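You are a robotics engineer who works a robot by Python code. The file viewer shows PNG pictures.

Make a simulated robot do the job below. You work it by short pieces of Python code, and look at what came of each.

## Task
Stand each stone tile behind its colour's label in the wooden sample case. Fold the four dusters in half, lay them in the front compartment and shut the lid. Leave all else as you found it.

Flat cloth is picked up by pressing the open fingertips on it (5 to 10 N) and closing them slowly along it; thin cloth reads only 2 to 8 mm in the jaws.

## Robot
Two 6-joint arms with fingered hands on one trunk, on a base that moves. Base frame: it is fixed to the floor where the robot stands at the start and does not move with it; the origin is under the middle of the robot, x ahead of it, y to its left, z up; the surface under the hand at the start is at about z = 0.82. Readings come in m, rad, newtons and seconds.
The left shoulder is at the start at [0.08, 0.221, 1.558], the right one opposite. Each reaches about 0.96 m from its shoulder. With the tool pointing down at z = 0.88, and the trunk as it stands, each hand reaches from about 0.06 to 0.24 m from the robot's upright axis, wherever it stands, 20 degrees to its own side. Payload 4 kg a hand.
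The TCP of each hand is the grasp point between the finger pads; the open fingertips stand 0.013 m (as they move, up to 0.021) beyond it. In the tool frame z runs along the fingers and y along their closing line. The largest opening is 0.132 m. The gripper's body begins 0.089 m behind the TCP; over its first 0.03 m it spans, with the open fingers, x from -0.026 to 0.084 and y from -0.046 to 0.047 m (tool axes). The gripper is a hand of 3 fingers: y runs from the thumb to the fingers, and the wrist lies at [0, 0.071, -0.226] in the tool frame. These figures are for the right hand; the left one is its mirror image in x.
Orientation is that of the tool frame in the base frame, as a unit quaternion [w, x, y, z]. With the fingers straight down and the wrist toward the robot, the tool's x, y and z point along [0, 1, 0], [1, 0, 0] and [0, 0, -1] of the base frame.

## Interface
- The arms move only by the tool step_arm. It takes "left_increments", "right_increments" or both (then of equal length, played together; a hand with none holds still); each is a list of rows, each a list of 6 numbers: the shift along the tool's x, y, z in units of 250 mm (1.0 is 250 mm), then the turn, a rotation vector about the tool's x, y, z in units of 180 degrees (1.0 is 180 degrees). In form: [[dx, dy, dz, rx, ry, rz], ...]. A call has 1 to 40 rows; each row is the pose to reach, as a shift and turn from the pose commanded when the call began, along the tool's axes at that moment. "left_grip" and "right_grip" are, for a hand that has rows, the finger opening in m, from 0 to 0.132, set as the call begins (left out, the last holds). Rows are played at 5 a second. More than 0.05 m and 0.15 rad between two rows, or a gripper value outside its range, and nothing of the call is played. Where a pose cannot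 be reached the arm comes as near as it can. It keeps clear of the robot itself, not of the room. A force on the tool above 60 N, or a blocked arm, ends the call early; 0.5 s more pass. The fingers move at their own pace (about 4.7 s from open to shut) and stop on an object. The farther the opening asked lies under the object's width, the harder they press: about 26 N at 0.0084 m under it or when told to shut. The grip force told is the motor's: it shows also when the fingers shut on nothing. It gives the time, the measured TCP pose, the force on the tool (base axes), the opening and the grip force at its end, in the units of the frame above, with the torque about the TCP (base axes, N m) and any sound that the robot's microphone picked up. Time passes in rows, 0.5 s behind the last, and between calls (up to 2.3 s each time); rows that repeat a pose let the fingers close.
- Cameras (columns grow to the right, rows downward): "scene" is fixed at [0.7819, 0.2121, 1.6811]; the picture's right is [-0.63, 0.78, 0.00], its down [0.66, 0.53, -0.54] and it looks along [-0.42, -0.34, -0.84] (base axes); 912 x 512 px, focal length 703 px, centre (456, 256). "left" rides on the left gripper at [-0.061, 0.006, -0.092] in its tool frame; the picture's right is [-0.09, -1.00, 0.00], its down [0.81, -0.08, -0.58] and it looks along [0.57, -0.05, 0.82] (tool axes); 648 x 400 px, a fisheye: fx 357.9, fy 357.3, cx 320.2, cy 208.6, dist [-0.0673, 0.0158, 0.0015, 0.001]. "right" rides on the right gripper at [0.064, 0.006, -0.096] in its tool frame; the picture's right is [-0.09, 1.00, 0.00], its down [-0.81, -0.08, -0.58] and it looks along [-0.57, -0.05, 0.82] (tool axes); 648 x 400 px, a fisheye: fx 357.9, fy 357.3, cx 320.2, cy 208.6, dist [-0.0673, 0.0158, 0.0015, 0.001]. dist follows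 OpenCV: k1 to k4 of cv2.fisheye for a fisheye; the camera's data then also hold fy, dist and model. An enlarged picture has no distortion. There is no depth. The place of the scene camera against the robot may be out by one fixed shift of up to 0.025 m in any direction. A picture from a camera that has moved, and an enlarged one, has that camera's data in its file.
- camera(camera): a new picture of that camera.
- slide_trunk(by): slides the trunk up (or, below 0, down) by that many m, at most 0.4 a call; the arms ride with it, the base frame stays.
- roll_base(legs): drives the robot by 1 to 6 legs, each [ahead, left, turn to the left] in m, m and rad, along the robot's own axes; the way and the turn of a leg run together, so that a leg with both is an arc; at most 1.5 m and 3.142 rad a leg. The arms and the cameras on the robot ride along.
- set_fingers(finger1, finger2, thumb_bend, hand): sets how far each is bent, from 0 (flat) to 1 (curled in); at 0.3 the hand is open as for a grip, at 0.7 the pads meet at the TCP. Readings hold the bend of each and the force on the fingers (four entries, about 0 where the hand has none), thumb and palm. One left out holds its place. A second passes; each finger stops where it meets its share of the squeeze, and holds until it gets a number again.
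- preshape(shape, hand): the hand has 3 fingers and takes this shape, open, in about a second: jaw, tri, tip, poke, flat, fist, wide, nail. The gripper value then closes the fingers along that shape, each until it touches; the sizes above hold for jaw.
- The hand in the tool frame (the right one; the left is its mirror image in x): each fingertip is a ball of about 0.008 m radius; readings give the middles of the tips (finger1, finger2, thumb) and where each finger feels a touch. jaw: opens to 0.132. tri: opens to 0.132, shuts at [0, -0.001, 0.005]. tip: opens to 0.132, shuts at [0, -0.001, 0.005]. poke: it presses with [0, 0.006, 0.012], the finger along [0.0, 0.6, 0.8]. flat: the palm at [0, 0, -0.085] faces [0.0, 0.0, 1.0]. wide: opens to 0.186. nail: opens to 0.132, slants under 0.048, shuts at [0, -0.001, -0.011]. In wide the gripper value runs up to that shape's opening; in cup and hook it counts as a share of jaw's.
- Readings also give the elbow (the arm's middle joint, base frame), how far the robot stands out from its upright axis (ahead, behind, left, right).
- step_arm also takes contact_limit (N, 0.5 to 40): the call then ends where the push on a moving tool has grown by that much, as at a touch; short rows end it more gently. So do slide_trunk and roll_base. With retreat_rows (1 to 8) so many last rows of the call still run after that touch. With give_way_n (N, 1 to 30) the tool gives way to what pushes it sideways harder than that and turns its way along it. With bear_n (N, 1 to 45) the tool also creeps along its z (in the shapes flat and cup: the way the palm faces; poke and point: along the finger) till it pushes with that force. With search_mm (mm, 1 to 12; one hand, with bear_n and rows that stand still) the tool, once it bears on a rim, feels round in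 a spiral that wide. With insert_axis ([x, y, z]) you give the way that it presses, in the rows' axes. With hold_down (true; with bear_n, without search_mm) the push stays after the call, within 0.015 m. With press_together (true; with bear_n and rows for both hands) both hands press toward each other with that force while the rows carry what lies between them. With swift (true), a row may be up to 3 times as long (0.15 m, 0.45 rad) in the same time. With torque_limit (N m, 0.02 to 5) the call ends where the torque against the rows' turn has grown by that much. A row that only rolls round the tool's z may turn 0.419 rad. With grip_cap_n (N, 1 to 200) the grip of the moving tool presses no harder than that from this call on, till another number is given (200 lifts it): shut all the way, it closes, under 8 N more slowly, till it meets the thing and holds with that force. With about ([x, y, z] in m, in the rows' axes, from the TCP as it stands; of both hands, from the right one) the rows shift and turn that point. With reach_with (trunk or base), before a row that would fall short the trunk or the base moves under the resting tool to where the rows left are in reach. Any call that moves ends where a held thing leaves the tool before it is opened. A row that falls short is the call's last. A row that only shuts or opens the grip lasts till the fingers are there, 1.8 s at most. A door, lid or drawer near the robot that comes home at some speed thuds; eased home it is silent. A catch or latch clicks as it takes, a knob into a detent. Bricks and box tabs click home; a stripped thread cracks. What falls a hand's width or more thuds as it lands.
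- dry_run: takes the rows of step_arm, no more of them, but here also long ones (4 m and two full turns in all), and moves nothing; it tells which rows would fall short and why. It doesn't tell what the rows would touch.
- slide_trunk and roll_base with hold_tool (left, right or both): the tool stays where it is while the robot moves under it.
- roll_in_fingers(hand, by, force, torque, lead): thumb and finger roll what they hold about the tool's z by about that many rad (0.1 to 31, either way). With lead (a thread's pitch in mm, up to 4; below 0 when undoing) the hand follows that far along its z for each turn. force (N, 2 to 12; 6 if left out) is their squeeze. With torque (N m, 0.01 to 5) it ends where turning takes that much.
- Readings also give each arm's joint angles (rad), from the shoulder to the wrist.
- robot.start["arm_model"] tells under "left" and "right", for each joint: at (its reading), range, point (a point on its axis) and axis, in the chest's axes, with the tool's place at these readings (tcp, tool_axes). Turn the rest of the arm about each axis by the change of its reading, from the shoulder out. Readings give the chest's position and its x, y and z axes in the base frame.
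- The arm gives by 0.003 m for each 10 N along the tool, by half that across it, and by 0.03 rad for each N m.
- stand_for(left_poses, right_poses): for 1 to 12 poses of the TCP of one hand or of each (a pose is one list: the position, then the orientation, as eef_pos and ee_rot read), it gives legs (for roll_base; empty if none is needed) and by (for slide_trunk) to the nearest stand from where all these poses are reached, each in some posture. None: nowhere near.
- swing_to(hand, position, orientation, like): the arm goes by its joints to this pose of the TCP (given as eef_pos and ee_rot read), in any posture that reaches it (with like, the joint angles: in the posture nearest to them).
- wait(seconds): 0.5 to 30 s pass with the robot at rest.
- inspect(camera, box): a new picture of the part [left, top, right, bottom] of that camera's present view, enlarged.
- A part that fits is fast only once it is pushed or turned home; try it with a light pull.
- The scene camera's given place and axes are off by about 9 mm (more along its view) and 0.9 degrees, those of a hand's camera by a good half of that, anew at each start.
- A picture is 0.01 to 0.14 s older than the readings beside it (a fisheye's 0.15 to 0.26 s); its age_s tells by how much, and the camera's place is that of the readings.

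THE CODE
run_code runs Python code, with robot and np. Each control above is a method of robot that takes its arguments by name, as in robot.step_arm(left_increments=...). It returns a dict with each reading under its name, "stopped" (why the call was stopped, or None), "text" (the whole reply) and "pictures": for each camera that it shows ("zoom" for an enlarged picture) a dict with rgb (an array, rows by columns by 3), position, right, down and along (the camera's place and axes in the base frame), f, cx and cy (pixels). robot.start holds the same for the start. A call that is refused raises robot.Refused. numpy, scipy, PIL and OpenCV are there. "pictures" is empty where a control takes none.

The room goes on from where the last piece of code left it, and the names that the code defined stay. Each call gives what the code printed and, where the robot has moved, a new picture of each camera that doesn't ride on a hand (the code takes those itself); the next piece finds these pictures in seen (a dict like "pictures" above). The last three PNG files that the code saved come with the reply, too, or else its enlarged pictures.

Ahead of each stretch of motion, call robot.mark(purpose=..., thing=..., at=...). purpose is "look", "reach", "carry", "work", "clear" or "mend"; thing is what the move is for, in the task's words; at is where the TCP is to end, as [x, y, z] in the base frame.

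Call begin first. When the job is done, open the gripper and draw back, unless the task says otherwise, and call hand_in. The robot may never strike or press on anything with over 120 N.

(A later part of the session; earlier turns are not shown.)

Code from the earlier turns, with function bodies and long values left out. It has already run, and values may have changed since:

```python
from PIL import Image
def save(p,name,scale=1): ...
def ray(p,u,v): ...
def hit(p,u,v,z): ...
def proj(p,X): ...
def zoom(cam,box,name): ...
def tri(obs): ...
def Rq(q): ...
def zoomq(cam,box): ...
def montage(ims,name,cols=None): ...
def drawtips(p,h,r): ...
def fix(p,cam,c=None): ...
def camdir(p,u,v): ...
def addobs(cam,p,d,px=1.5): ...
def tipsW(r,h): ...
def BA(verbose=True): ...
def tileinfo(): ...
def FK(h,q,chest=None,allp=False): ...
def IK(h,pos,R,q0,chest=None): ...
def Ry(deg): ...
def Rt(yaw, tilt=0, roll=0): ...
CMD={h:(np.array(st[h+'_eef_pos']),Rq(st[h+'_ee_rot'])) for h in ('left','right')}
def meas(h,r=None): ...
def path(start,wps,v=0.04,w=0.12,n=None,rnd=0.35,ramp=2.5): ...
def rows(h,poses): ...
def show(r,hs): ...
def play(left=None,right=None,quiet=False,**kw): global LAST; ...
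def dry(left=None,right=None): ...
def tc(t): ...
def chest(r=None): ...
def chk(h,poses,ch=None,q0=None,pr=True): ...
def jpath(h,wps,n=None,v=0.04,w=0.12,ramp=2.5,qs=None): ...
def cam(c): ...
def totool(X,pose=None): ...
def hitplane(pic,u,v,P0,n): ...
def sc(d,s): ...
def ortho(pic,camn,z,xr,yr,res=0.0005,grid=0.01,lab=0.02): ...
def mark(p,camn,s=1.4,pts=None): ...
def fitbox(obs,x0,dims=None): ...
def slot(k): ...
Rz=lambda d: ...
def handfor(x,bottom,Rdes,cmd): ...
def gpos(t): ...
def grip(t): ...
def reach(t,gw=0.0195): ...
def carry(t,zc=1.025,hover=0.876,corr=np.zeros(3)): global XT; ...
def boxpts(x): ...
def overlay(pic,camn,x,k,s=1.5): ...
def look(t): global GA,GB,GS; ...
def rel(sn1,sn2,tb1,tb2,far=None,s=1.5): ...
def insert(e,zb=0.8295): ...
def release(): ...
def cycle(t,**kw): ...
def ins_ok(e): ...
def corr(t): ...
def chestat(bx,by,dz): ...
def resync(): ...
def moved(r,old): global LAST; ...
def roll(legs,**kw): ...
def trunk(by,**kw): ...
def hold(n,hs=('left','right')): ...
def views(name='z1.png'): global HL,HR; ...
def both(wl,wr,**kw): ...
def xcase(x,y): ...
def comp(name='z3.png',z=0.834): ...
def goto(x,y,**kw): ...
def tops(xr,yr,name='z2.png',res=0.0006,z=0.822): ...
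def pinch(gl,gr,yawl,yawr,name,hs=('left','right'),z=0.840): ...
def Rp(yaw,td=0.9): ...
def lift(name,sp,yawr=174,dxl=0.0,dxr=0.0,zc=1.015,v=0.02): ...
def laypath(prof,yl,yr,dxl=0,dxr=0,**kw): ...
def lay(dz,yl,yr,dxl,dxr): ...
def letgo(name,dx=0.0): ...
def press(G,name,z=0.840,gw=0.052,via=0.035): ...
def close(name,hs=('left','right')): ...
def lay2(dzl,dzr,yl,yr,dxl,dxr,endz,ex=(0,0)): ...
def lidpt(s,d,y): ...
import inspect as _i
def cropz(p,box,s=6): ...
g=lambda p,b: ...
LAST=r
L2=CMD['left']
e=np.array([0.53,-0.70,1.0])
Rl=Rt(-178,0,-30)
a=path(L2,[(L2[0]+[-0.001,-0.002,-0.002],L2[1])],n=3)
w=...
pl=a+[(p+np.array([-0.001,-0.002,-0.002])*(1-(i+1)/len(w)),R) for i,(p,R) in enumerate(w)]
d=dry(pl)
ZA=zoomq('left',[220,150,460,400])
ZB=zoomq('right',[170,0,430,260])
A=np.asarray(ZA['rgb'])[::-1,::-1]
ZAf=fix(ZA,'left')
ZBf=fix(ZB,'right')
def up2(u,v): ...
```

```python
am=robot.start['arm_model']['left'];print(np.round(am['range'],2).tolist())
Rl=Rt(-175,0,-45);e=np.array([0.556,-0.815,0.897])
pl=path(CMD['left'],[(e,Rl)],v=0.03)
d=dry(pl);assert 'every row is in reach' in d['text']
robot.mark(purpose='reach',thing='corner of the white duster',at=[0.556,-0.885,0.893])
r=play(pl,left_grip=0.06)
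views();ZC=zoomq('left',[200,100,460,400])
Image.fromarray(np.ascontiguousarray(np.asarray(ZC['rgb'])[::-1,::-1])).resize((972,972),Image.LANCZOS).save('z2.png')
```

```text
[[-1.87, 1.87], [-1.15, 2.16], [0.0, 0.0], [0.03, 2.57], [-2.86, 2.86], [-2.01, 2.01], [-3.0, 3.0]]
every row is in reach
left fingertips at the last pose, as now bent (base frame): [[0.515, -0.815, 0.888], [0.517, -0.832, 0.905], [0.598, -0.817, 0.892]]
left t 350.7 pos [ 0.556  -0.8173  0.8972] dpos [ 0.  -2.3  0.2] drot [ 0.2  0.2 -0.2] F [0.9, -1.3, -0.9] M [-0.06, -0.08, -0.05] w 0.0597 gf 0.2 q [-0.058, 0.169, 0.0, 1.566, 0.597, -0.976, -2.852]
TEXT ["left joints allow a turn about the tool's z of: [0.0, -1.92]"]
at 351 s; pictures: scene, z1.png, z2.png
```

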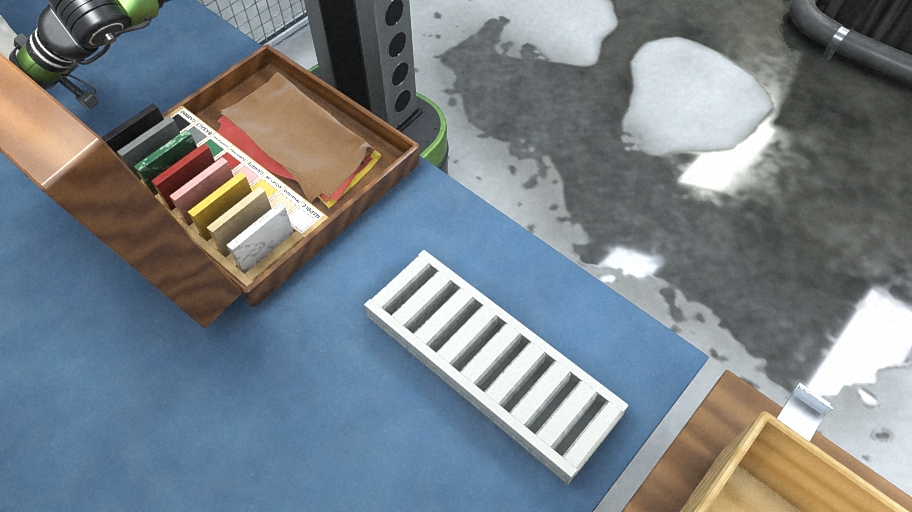

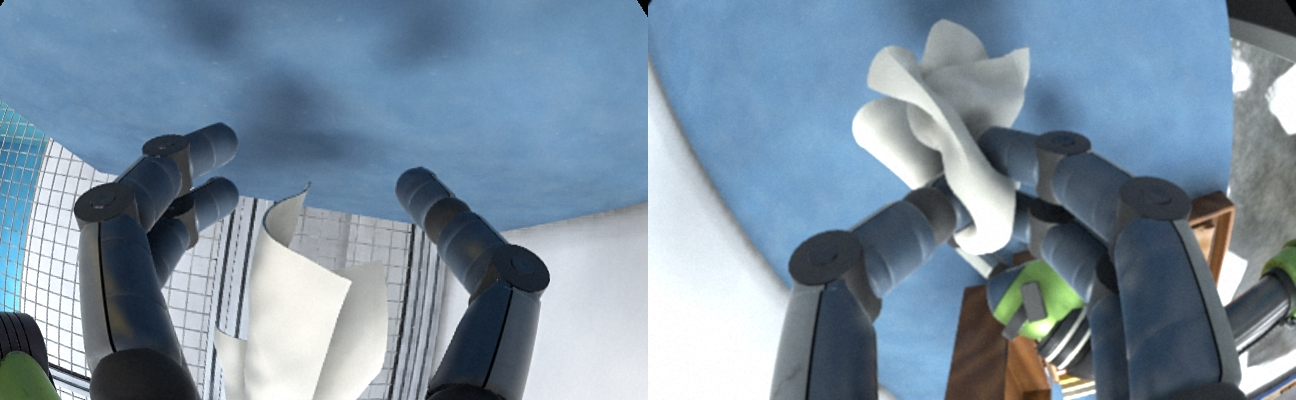

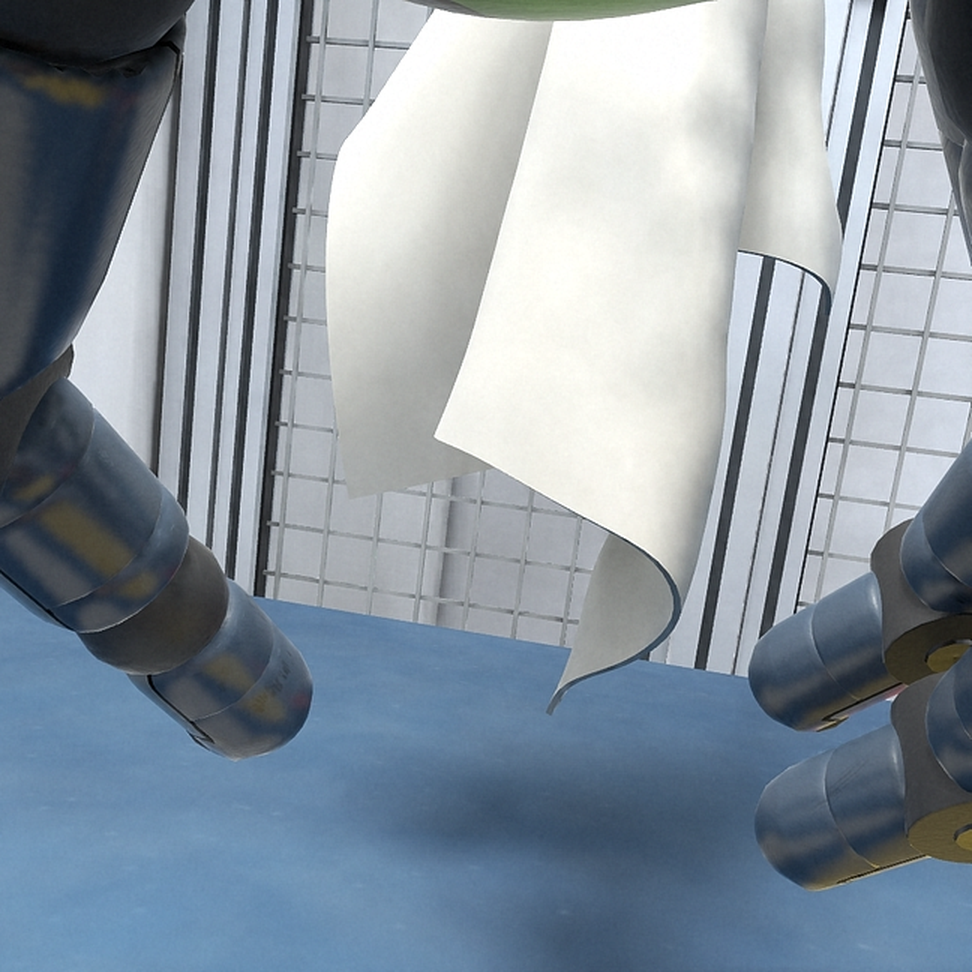

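```python
ZCf=fix(ZC,'left')
for nm,a_,b_ in (('NL',(525,912),(549,713)),('lobeR',(590,885),(679,608)),('lobeL',(430,760),(434,436)),('FL',(372,740),(349,499)),('far',(335,470),(337,160)),('NR',(725,565),(830,305))):
    X,res=tri([(ZAf,*up2(*a_)),(ZCf,*up2(*b_))]);print(nm,X.round(4),res,round(np.linalg.norm(X-[0.549,-0.915,1.08]),3))
```

```text
NL [ 0.5568 -0.8675  0.8835] [0.4, 0.4] 0.202
lobeR [ 0.5377 -0.8438  0.9094] [0.4, 0.4] 0.185
lobeL [ 0.5831 -0.8625  0.9302] [0.1, 0.1] 0.162
FL [ 0.61   -0.9038  0.9144] [0.2, 0.2] 0.177
far [ 0.6273 -0.927   0.9891] [0.3, 0.3] 0.121
NR [ 0.5112 -0.9319  0.9707] [0.6, 0.6] 0.117
at 351 s; pictures: none, as the robot has not moved
```

```python
e=np.array([0.549,-0.862,0.910])
pl=path(CMD['left'],[(e,Rl)],n=5);pl+= [pl[-1]]*8
robot.mark(purpose='reach',thing='corner of the white duster',at=[float(v) for v in e])
r=play(pl,left_grip=0.0)
print(r['left_fingertips'])
views()
```

```text
left t 353.8 pos [ 0.5492 -0.8644  0.9106] dpos [ 0.2 -2.4  0.6] drot [-0.1 -0.2 -0.1] F [1.2, -1.6, -1.4] M [-0.08, -0.07, -0.08] w 0.0 gf 26.5 q [-0.162, 0.164, 0.0, 1.607, 0.51, -0.948, -2.723]
TEXT ["left joints allow a turn about the tool's z of: [0.175, -1.92]"]
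[[-0.0116, 0.0057, 0.0075], [0.012, 0.0027, 0.005], [0.0001, -0.0052, 0.0043]]
at 355 s; pictures: scene, z1.png
```

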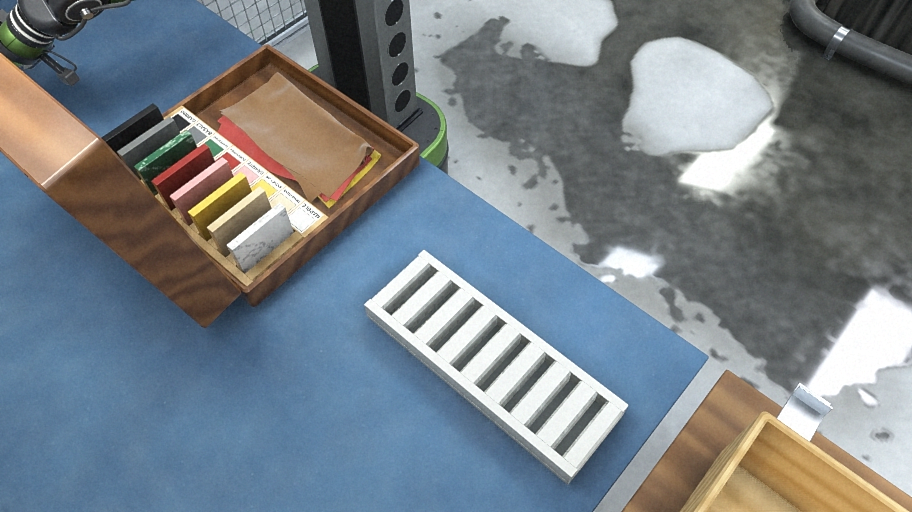

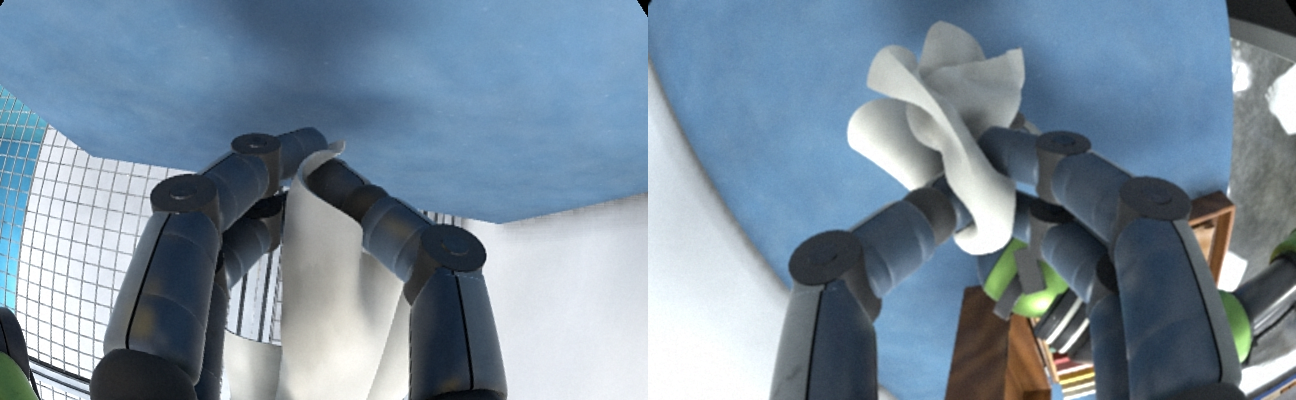

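```python
Rl2=Rt(-175,10,-8);Rr2=Rt(170,0,40)
L1=CMD['left'];R1=CMD['right']
wl=[(np.array([0.535,-0.80,1.02]),Rt(-175,5,-28)),(np.array([0.52,-0.815,1.14]),Rl2)]
wr=[(np.array([0.535,-0.94,1.045]),Rt(167,0,20)),(np.array([0.52,-0.92,1.005]),Rr2)]
pl,pr=both(wl,wr,v=0.025,w=0.08)
print(len(pl),np.round([np.linalg.norm(a[0]-b[0]) for a,b in zip(pl,pr)],3))
d=dry(pl,pr)
for h,P in (('left',pl),('right',pr)):
    q=np.array(LAST[h+'_joint angles'])
    for p,R in P: q,err=IK(h,p,R,q,chest())
    print(h,q.round(2),err)
```

```text
13 [0.183 0.17  0.152 0.14  0.134 0.137 0.137 0.132 0.133 0.142 0.156 0.167
 0.171]
every row is in reach
left fingertips at the last pose, as now bent (base frame): [[0.515, -0.807, 1.131], [0.519, -0.83, 1.137], [0.525, -0.818, 1.137]]
right fingertips at the last pose, as now bent (base frame): [[0.511, -0.926, 0.992], [0.515, -0.907, 1.006], [0.523, -0.92, 1.0]]
left [-0.39  0.42  0.    2.15 -0.26 -1.73 -2.75] 3.309684319626639e-13
right [-0.06  0.16  0.    1.94  0.39 -1.34 -2.59] 2.6691008016973236e-08
at 359 s; pictures: scene
```

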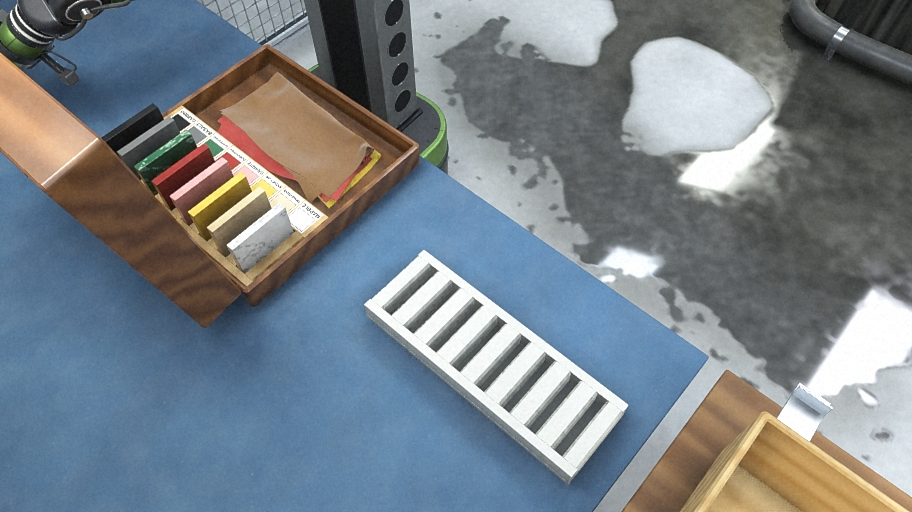

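```python
robot.mark(purpose='mend',thing='white duster, hung from one corner',at=[0.52,-0.815,1.14])
r=play(pl,pr)
print(r['left_fingertips'],r['right_fingertips'])
views()
```

```text
left t 362.9 pos [ 0.5203 -0.8177  1.1406] dpos [ 0.3 -2.7  0.6] drot [ 0.2 -0.   0. ] F [1.1, -2.3, -0.8] M [0.13, -0.06, 0.14] w 0.0 gf 25.9 q [-0.403, 0.415, 0.0, 2.168, -0.276, -1.735, -2.754]
right t 362.9 pos [ 0.5191 -0.9208  1.0021] dpos [-0.9 -0.8 -2.9] drot [ 0.   0.1 -0.4] F [0.2, -0.7, 0.0] M [0.1, 0.13, 0.05] w 0.0 gf 25.7 q [-0.059, 0.143, 0.0, 1.96, 0.38, -1.335, -2.581]
TEXT ["left joints allow a turn about the tool's z of: [0.175, -0.698]", "right joints allow a turn about the tool's z of: [1.047, -0.349]"]
[[-0.0116, 0.0057, 0.0075], [0.012, 0.0027, 0.005], [0.0, -0.0024, 0.0038]] [[0.0127, 0.006, 0.0037], [-0.0116, 0.0059, 0.0062], [0.0002, -0.0028, 0.0014]]
at 364 s; pictures: scene, z1.png
```

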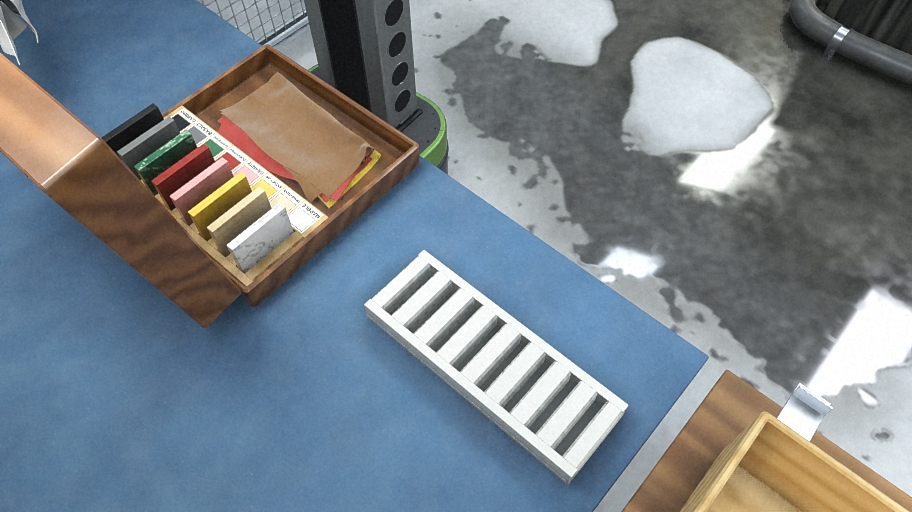

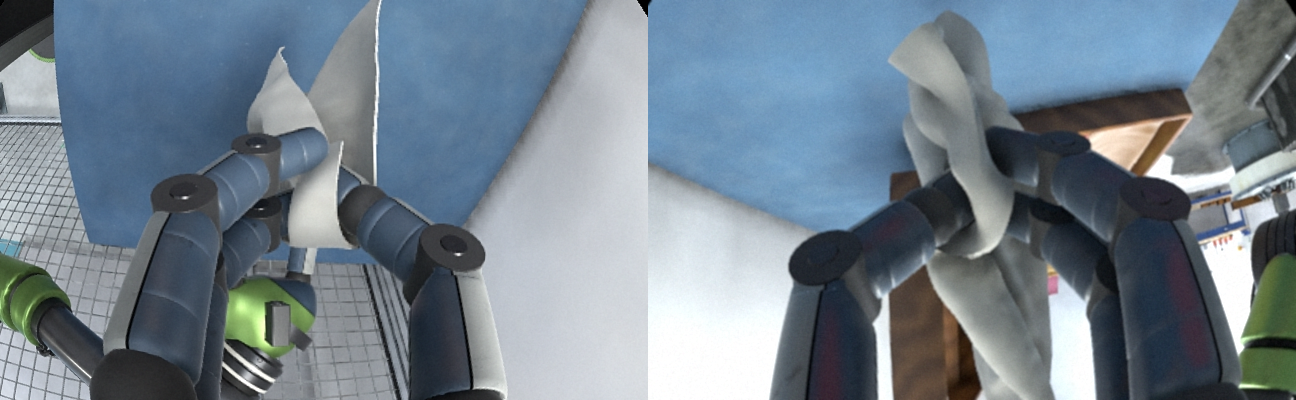

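```python
R1=CMD['right'];Rr3=Rt(170,0,45)
pr=[(R1[0]+[0,0.001*i,-0.002*i],R1[1]) for i in range(1,6)]
pr+=path(pr[-1],[(np.array([0.52,-0.955,0.99]),Rr3),(np.array([0.52,-0.965,0.915]),Rr3)],v=0.02)
d=dry(right=pr);assert 'every row is in reach' in d['text']
robot.mark(purpose='reach',thing='second corner of the white duster',at=[0.52,-0.86,0.91])
r=play(right=pr,right_grip=0.07)
print(r['left_grip_force'],r['left_fingertips'])
r=robot.wait(seconds=1.0);LAST=r
views();ZD=zoomq('right',[170,100,470,400])
Image.fromarray(np.ascontiguousarray(np.asarray(ZD['rgb'])[::-1,::-1])).resize((972,972),Image.LANCZOS).save('z2.png')
```

```text
every row is in reach
right fingertips at the last pose, as now bent (base frame): [[0.511, -0.97, 0.902], [0.515, -0.952, 0.917], [0.522, -0.964, 0.911]]
right t 370.8 pos [ 0.5188 -0.9654  0.9124] dpos [-1.2 -0.4 -2.6] drot [ 0.1  0.1 -0.2] F [0.7, -1.2, 0.6] M [0.07, 0.21, 0.13] w 0.0702 gf 0.1 q [0.089, 0.072, 0.0, 1.738, 0.606, -1.127, -2.829]
TEXT ["right joints allow a turn about the tool's z of: [1.571, 0.0]"]
25.7 [[-0.0116, 0.0057, 0.0075], [0.012, 0.0027, 0.005], [0.0, -0.0037, 0.0041]]
at 375 s; pictures: scene, z1.png, z2.png
```

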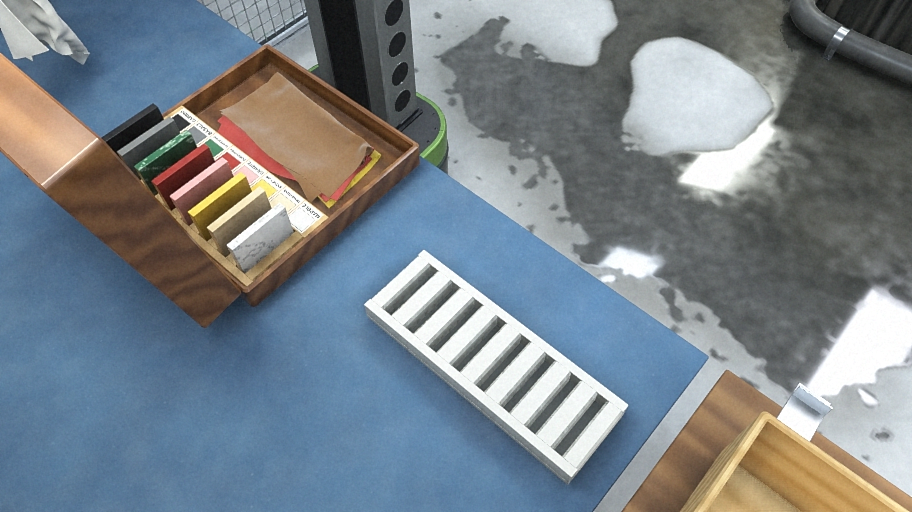

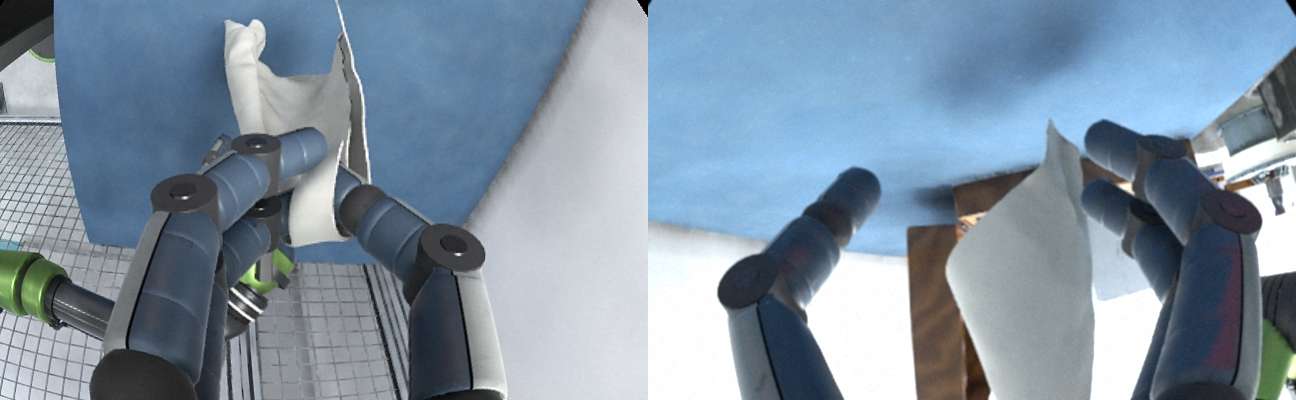

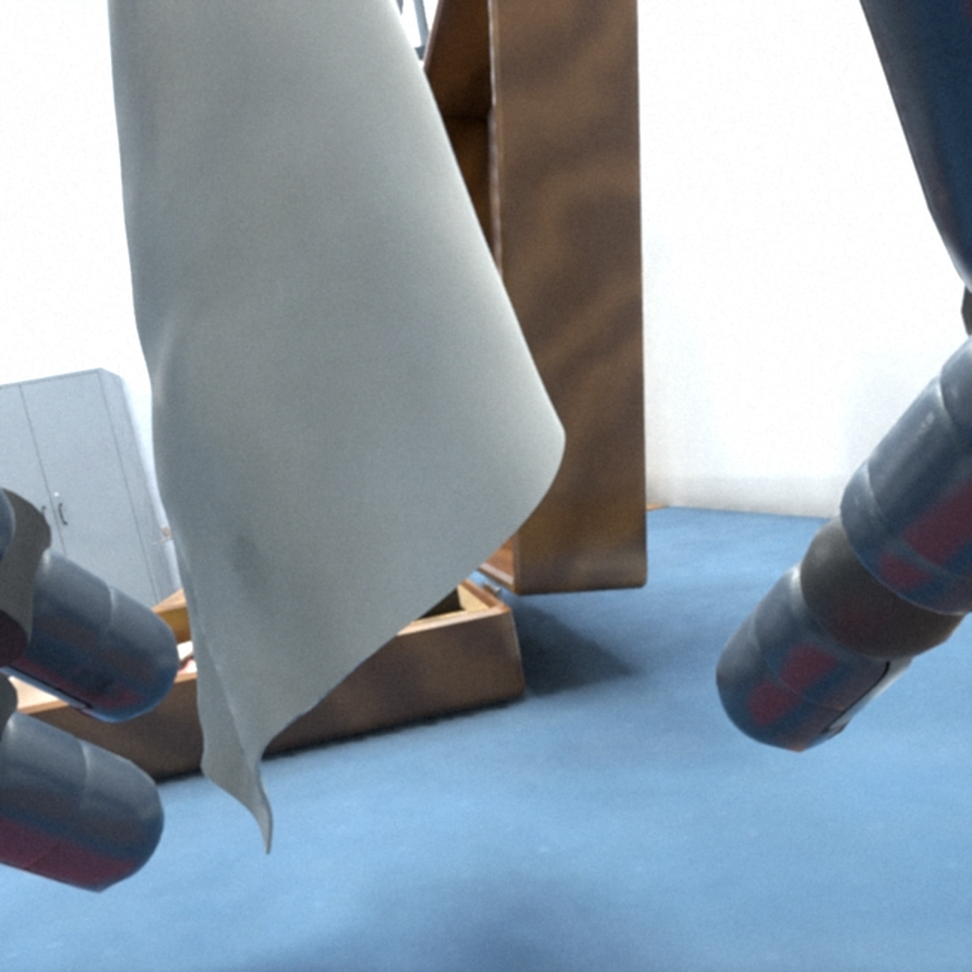

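```python
ZE=zoomq('left',[190,0,430,260]);save(ZE,'z1.png')
ZS=zoomq('scene',[0,0,110,110]);save(ZS,'z2.png')
ZDf=fix(ZD,'right');ZEf=fix(ZE,'left');ZSf=fix(ZS,'scene')
for nm,uv in dict(tip=(269,853),e1=(203,768),lobe=(565,440)).items():
    print(nm,[hitplane(ZDf,*up2(*uv),[0,y,0],np.array([0,1.,0])).round(3) for y in (-0.78,-0.82,-0.86)])
```

```text
tip [array([ 0.473, -0.78 ,  0.828]), array([ 0.478, -0.82 ,  0.843]), array([ 0.482, -0.86 ,  0.858])]
e1 [array([ 0.459, -0.78 ,  0.861]), array([ 0.466, -0.82 ,  0.871]), array([ 0.472, -0.86 ,  0.882])]
lobe [array([ 0.594, -0.78 ,  0.94 ]), array([ 0.582, -0.82 ,  0.94 ]), array([ 0.571, -0.86 ,  0.94 ])]
at 378 s; pictures: z1.png, z2.png
```

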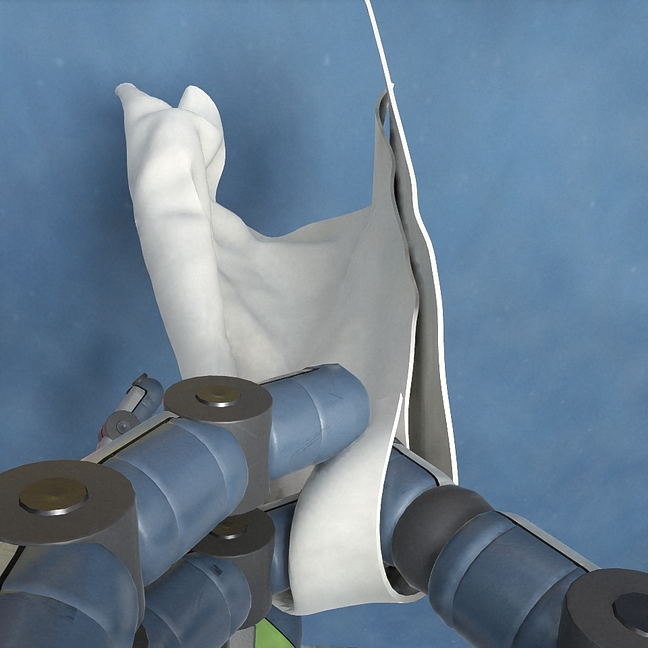

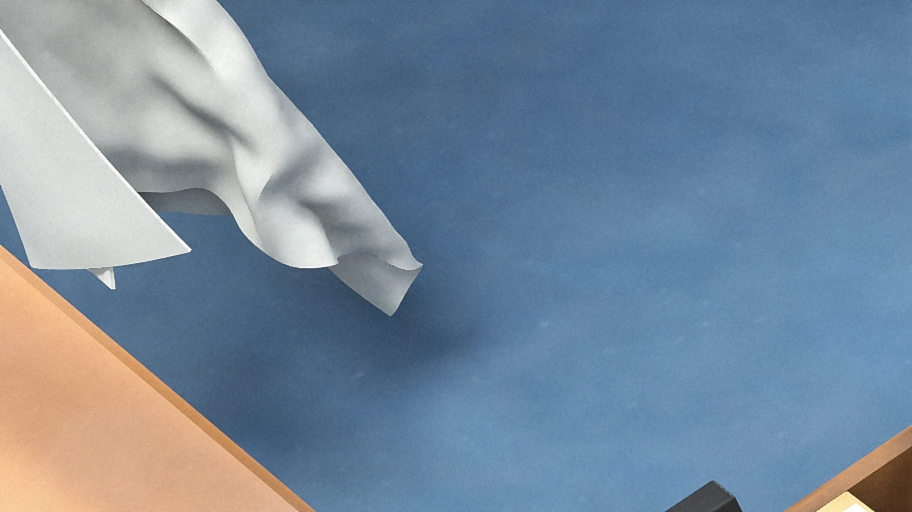

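```python
print('NR',tri([(ZEf,390,88),(ZSf,113,289)]))
print('FR',tri([(ZDf,*up2(269,853)),(ZSf,392,316)]),tri([(ZDf,*up2(269,853)),(ZEf,198,87)]),tri([(ZDf,*up2(269,853)),(ZEf,122,86)]))
print('e1',tri([(ZDf,*up2(203,768)),(ZSf,422,265)]),tri([(ZEf,122,86),(ZSf,422,265)]))
P=meas('left')[0]
for z in (0.90,0.92,0.94,0.96,0.98):
    X=hit(ZSf,190,251,z);print(z,X.round(3),np.linalg.norm(X-P).round(3),np.round(proj(ZEf,X),0))
print('lobe',tri([(ZDf,*up2(565,440)),(ZEf,455,483)]))
ZF=zoomq('left',[280,0,400,90]);save(ZF,'z1.png')
```

```text
NR (array([ 0.56158893, -0.79550792,  0.95319457]), [3.3, 3.3])
FR (array([ 0.47927216, -0.84638012,  0.8532867 ]), [1.3, 1.3]) (array([ 0.48739997, -0.8304922 ,  0.84712474]), [8.6, 8.6]) (array([ 0.47094011, -0.83386251,  0.84859055]), [8.2, 8.2])
e1 (array([ 0.46595627, -0.8315267 ,  0.87516533]), [1.8, 1.8]) (array([ 0.4652465 , -0.82735595,  0.8790882 ]), [0.4, 0.4])
0.9 [ 0.52  -0.869  0.9  ] 0.246 [[247. 226.]]
0.92 [ 0.527 -0.841  0.92 ] 0.222 [[274. 180.]]
0.94 [ 0.534 -0.813  0.94 ] 0.201 [[307. 123.]]
0.96 [ 0.541 -0.785  0.96 ] 0.185 [[349.  52.]]
0.98 [ 0.548 -0.757  0.98 ] 0.174 [[404. -41.]]
lobe (array([ 0.58631618, -0.92712573,  0.96464436]), [41.7, 41.7])
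at 381 s; pictures: z1.png
```

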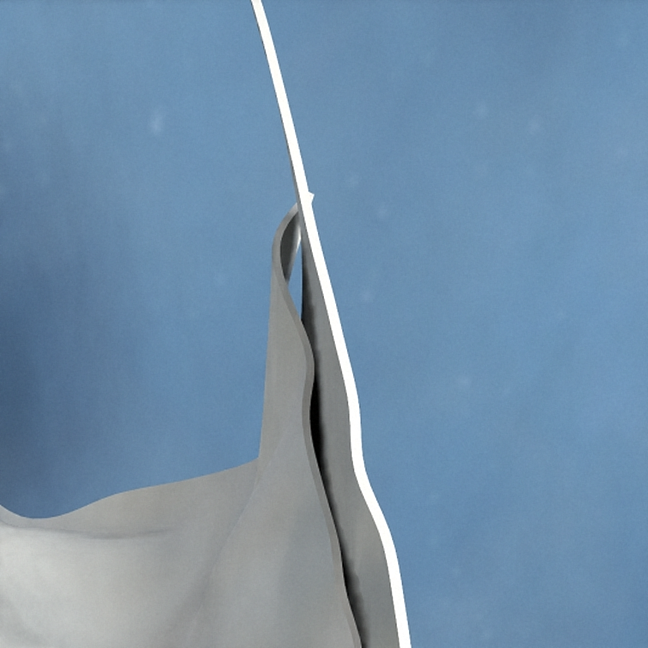

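```python
L1=CMD['left'];R1=CMD['right']
for pos,Rf in (([0.55,-0.82,1.13],Rt(-30,0,0)),([0.55,-0.82,1.13],Rt(-30,6,0)),([0.55,-0.82,1.13],Rt(-30,10,-4))):
    pl=path(L1,[((L1[0]+pos)/2,Rt(-102,8,-4)),(np.array(pos),Rf)],w=0.13)
    q=np.array(LAST['left_joint angles']);Q=[]
    for p,R in pl: q,err=IK('left',p,R,q,chest());Q.append(q)
    print(len(pl),np.min(Q,0).round(2),np.max(Q,0).round(2),err);d=dry(pl)
```

```text
22 [-0.5   0.35  0.    1.81 -0.96 -2.03 -2.74] [-0.38  0.55  0.    2.15 -0.28 -1.73 -0.44] 0.19693157493802893
left hand would fall short: row 8, 9, 10, 11, 12, 13, 14, 15, 16, 17, 18, 19, 20, 21, 22 (row 8: joint 5 at its end (1 is at the shoulder); short by 0.001 m and 0.07 rad; no clear posture reaches the last pose from here; with reach_with the robot looks for a place from which the rows are in reach)
left fingertips at the last pose, as now bent (base frame): [[0.548, -0.836, 1.123], [0.559, -0.814, 1.125], [0.547, -0.821, 1.126]]
22 [-0.5   0.33  0.    1.85 -0.94 -2.03 -2.74] [-0.39  0.55  0.    2.15 -0.28 -1.73 -0.4 ] 0.17932556137735142
left hand would fall short: row 8, 9, 10, 11, 12, 13, 14, 15, 16, 17, 18, 19, 20, 21, 22 (row 8: joint 5 at its end (1 is at the shoulder); short by 0.001 m and 0.07 rad; no clear posture reaches the last pose from here; with reach_with the robot looks for a place from which the rows are in reach)
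left fingertips at the last pose, as now bent (base frame): [[0.549, -0.836, 1.123], [0.559, -0.814, 1.126], [0.548, -0.821, 1.126]]
22 [-0.5   0.31  0.    1.86 -0.92 -2.03 -2.74] [-0.36  0.55  0.    2.15 -0.21 -1.73 -0.32] 0.1648551505462948
left hand would fall short: row 8, 9, 10, 11, 12, 13, 14, 15, 16, 17, 18, 19, 20, 21, 22 (row 8: joint 5 at its end (1 is at the shoulder); short by 0.001 m and 0.07 rad; no clear posture reaches the last pose from here; with reach_with the robot looks for a place from which the rows are in reach)
left fingertips at the last pose, as now bent (base frame): [[0.55, -0.836, 1.124], [0.559, -0.814, 1.126], [0.548, -0.821, 1.126]]
at 386 s; pictures: scene
```

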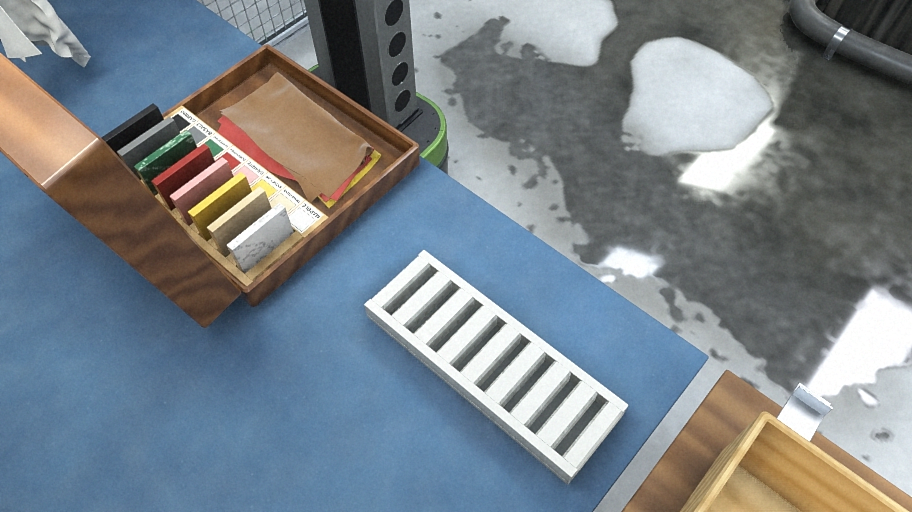

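```python
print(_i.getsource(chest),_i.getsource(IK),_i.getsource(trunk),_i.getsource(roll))
ch=chest();print(ch)
```

```text
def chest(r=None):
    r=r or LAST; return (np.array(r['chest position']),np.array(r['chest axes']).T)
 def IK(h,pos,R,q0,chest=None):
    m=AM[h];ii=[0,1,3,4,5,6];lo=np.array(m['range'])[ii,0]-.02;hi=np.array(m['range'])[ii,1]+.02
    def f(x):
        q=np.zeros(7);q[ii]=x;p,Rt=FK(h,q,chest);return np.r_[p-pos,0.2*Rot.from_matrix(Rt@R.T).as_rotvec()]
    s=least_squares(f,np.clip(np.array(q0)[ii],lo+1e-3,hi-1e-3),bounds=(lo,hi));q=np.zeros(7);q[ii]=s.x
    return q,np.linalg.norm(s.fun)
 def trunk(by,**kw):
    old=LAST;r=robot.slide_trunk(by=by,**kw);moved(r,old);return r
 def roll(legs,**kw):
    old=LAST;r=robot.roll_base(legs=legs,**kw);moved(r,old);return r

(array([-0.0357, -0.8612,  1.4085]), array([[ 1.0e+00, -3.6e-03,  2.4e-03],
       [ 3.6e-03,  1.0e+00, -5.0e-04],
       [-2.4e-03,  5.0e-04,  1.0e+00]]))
at 386 s; pictures: none, as the robot has not moved
```

```python
pos=[0.55,-0.82,1.135];Rf=Rt(-30,5,0)
pl=path(L1,[((L1[0]+pos)/2,Rt(-102,8,-4)),(np.array(pos),Rf)],w=0.13)
bx,by=-0.036,-0.861
for dz in (0.0,0.08,0.12,0.15):
    c=(ch[0]+[0,0,dz],ch[1]);q=np.array(LAST['left_joint angles']);Q=[];E=[]
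    for p,R in pl: q,err=IK('left',p,R,q,c);Q.append(q);E.append(err)
    print(dz,'turn',np.min(Q,0).round(2),np.max(Q,0).round(2),round(max(E),4))
    for nm,h,p,R in (('rgrasp','right',[0.50,-0.85,0.975],Rt(165,0,45)),('carryL','left',[bx+0.47,by+0.10,1.15],Ry(-178)),('carryR','right',[bx+0.47,by-0.12,1.15],Ry(174)),('layL','left',[bx+0.50,by+0.10,0.865],Ry(-178)),('layR','right',[bx+0.50,by-0.12,0.865],Ry(174)),('layL2','left',[bx+0.38,by+0.10,0.865],Ry(-178)),('layR2','right',[bx+0.38,by-0.12,0.865],Ry(174))):
        q0=np.array([-0.2,0.1,0,1.9,-0.2,-1.4,-2.8]) if h=='left' else np.array([-0.3,0.3,0,1.6,-0.3,-1.2,-2.5])
        q,err=IK(h,np.array(p),R,q0,c);print('   ',nm,q.round(2),round(err,4))
```

```text
0.0 turn [-0.5   0.33  0.    1.84 -0.95 -2.03 -2.74] [-0.39  0.55  0.    2.15 -0.28 -1.73 -0.41] 0.1843
    rgrasp [-0.21  0.1   0.    1.9   0.31 -1.2  -2.38] 0.0
    carryL [-0.37  0.37  0.    2.35 -0.29 -2.03 -2.96] 0.0058
    carryR [-0.32  0.35  0.    2.38 -0.31 -2.03 -2.95] 0.0082
    layL [-0.34 -0.    0.    1.85 -0.25 -1.19 -2.76] 0.0
    layR [-0.29 -0.02  0.    1.87 -0.27 -1.2  -2.73] 0.0
    layL2 [-0.49 -0.3   0.    2.13 -0.34 -1.22 -2.61] 0.0
    layR2 [-0.43 -0.32  0.    2.15 -0.36 -1.22 -2.59] 0.0
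0.08 turn [-0.48  0.26  0.    1.73 -0.82 -2.03 -2.67] [-0.37  0.47  0.    2.08 -0.25 -1.52 -0.34] 0.1504
    rgrasp [-0.21  0.05  0.    1.72  0.35 -0.99 -2.46] 0.0
    carryL [-0.37  0.19  0.    2.29 -0.26 -1.82 -2.89] 0.0
    carryR [-0.32  0.18  0.    2.31 -0.28 -1.83 -2.88] 0.0
    layL [-0.34 -0.01  0.    1.63 -0.28 -0.97 -2.69] 0.0
    layR [-0.29 -0.03  0.    1.65 -0.31 -0.98 -2.65] 0.0
    layL2 [-0.49 -0.31  0.    1.9  -0.39 -1.   -2.51] 0.0
    layR2 [-0.43 -0.33  0.    1.92 -0.4  -1.01 -2.49] 0.0
0.12 turn [-0.48  0.2   0.    1.62 -0.78 -2.03 -2.64] [-0.37  0.44  0.    2.03 -0.22 -1.41 -0.31] 0.132
    rgrasp [-0.21  0.05  0.    1.6   0.38 -0.88 -2.51] 0.0
    carryL [-0.37  0.11  0.    2.24 -0.25 -1.69 -2.86] 0.0
    carryR [-0.32  0.1   0.    2.26 -0.27 -1.7  -2.84] 0.0
    layL [-0.34 -0.    0.    1.5  -0.31 -0.86 -2.64] 0.0
    layR [-0.29 -0.02  0.    1.51 -0.33 -0.87 -2.61] 0.0
    layL2 [-0.49 -0.29  0.    1.77 -0.42 -0.9  -2.46] 0.0
    layR2 [-0.43 -0.31  0.    1.79 -0.43 -0.9  -2.43] 0.0
0.15 turn [-0.48  0.16  0.    1.51 -0.75 -2.03 -2.62] [-0.37  0.43  0.    1.99 -0.21 -1.32 -0.29] 0.1173
    rgrasp [-0.21  0.06  0.    1.51  0.41 -0.8  -2.56] 0.0
    carryL [-0.37  0.06  0.    2.2  -0.25 -1.6  -2.84] 0.0
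    carryR [-0.32  0.04  0.    2.22 -0.27 -1.61 -2.82] 0.0
    layL [-0.34  0.02  0.    1.38 -0.34 -0.77 -2.6 ] 0.0
    layR [-0.29  0.    0.    1.4  -0.36 -0.78 -2.56] 0.0
    layL2 [-0.49 -0.27  0.    1.67 -0.45 -0.82 -2.41] 0.0
    layR2 [-0.43 -0.29  0.    1.68 -0.46 -0.82 -2.39] 0.0
at 386 s; pictures: none, as the robot has not moved
```

```python
for dz in (0.12,0.15):
  c=(ch[0]+[0,0,dz],ch[1])
  for yaw in (-70,-50,-30):
    for tilt in (15,25,35,45):
        q,err=IK('left',np.array([0.57,-0.81,1.135]),Rt(yaw,tilt,0),np.array([-0.4,0.3,0,1.7,-0.6,-1.8,-0.8]),c)
        if err<1e-3: print(dz,yaw,tilt,q.round(2));break
```

```text
0.12 -70 35 [-0.51  0.37  0.    1.74 -0.81 -2.03 -0.91]
0.15 -70 35 [-0.51  0.34  0.    1.69 -0.79 -1.97 -0.85]
0.15 -50 45 [-0.51  0.28  0.    1.75 -0.64 -1.97 -0.43]
at 386 s; pictures: none, as the robot has not moved
```

```python
for dz in (0.08,0.12,0.15):
  c=(ch[0]+[0,0,dz],ch[1])
  for yaw in (-130,-115,-100,-90):
    for tilt in (5,10,15,20,25,30,35):
        q,err=IK('left',np.array([0.57,-0.81,1.135]),Rt(yaw,tilt,0),np.array([-0.4,0.3,0,1.7,-0.6,-1.8,-1.3]),c)
        if err<1e-3 and q[5]>-1.96: print(dz,yaw,tilt,q.round(2));break
```

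```text
0.08 -130 5 [-0.45  0.52  0.    1.68 -0.74 -1.83 -2.13]
0.08 -115 10 [-0.47  0.52  0.    1.67 -0.84 -1.91 -1.89]
0.08 -100 25 [-0.52  0.43  0.    1.77 -0.94 -1.91 -1.54]
0.08 -90 35 [-0.54  0.36  0.    1.83 -0.96 -1.9  -1.28]
0.12 -130 5 [-0.45  0.47  0.    1.63 -0.72 -1.76 -2.07]
0.12 -115 5 [-0.46  0.52  0.    1.56 -0.79 -1.9  -1.86]
0.12 -100 15 [-0.48  0.47  0.    1.62 -0.86 -1.95 -1.57]
0.12 -90 25 [-0.51  0.41  0.    1.69 -0.89 -1.95 -1.32]
0.15 -130 5 [-0.45  0.44  0.    1.59 -0.72 -1.7  -2.02]
0.15 -115 5 [-0.46  0.49  0.    1.52 -0.77 -1.84 -1.81]
0.15 -100 10 [-0.47  0.49  0.    1.51 -0.81 -1.95 -1.55]
0.15 -90 20 [-0.49  0.43  0.    1.59 -0.84 -1.95 -1.31]
at 386 s; pictures: none, as the robot has not moved
```

```python
Lk=CMD['left'];Rk=CMD['right']
robot.mark(purpose='reach',thing='second corner of the white duster',at=[0.535,-0.81,0.975])
r=trunk(0.12,hold_tool='both')
print(r['left_grip_force'],r['stopped'])
L1=CMD['left'];R1=CMD['right']
RlT=Rt(-110,10,-3);pos=np.array([0.57,-0.85,1.138])
RrT=Rt(85,62,0);pre=np.array([0.455,-0.806,0.985])
for h,p,R,q0 in (('left',pos,RlT,[-0.46,0.5,0,1.56,-0.8,-1.9,-1.8]),('right',pre,RrT,[-0.5,-0.1,0,1.9,-0.5,-0.9,-1.0])):
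    q,err=IK(h,p,R,np.array(q0),chest());print(h,q.round(2),err,np.round(FK(h,q,chest(),True)[2],3)[[3,5]])
```

```text
left t 388.1 pos [ 0.5198 -0.8179  1.1397] dpos [0. 0. 0.] drot [0. 0. 0.] F [1.6, -2.6, -1.1] M [0.21, 0.02, 0.18] w 0.0 gf 26.1 q [-0.403, 0.243, 0.0, 2.094, -0.274, -1.499, -2.688]
right t 388.1 pos [ 0.5187 -0.9651  0.9122] dpos [0. 0. 0.] drot [0. 0. 0.] F [0.8, -0.2, 0.6] M [-0.03, 0.22, 0.11] w 0.0702 gf 0.1 q [0.089, 0.072, 0.0, 1.489, 0.698, -0.927, -3.005]
TEXT ['right hand out of reach, approached as far as the arm can: row 1']
base [-0.0363, -0.8615, -0.002] chest [-0.0358, -0.8612, 1.4943]
26.1 None
left [-0.52  0.57  0.    1.59 -0.81 -1.98 -1.74] 5.108982098220159e-14 [[ 0.242 -0.755  1.199]
 [ 0.507 -0.905  1.359]]
right [-1.    0.08  0.    1.52 -1.15 -1.78 -0.21] 6.193228361432923e-10 [[ 0.075 -1.025  1.124]
 [ 0.259 -0.736  1.096]]
at 388 s; pictures: scene
```

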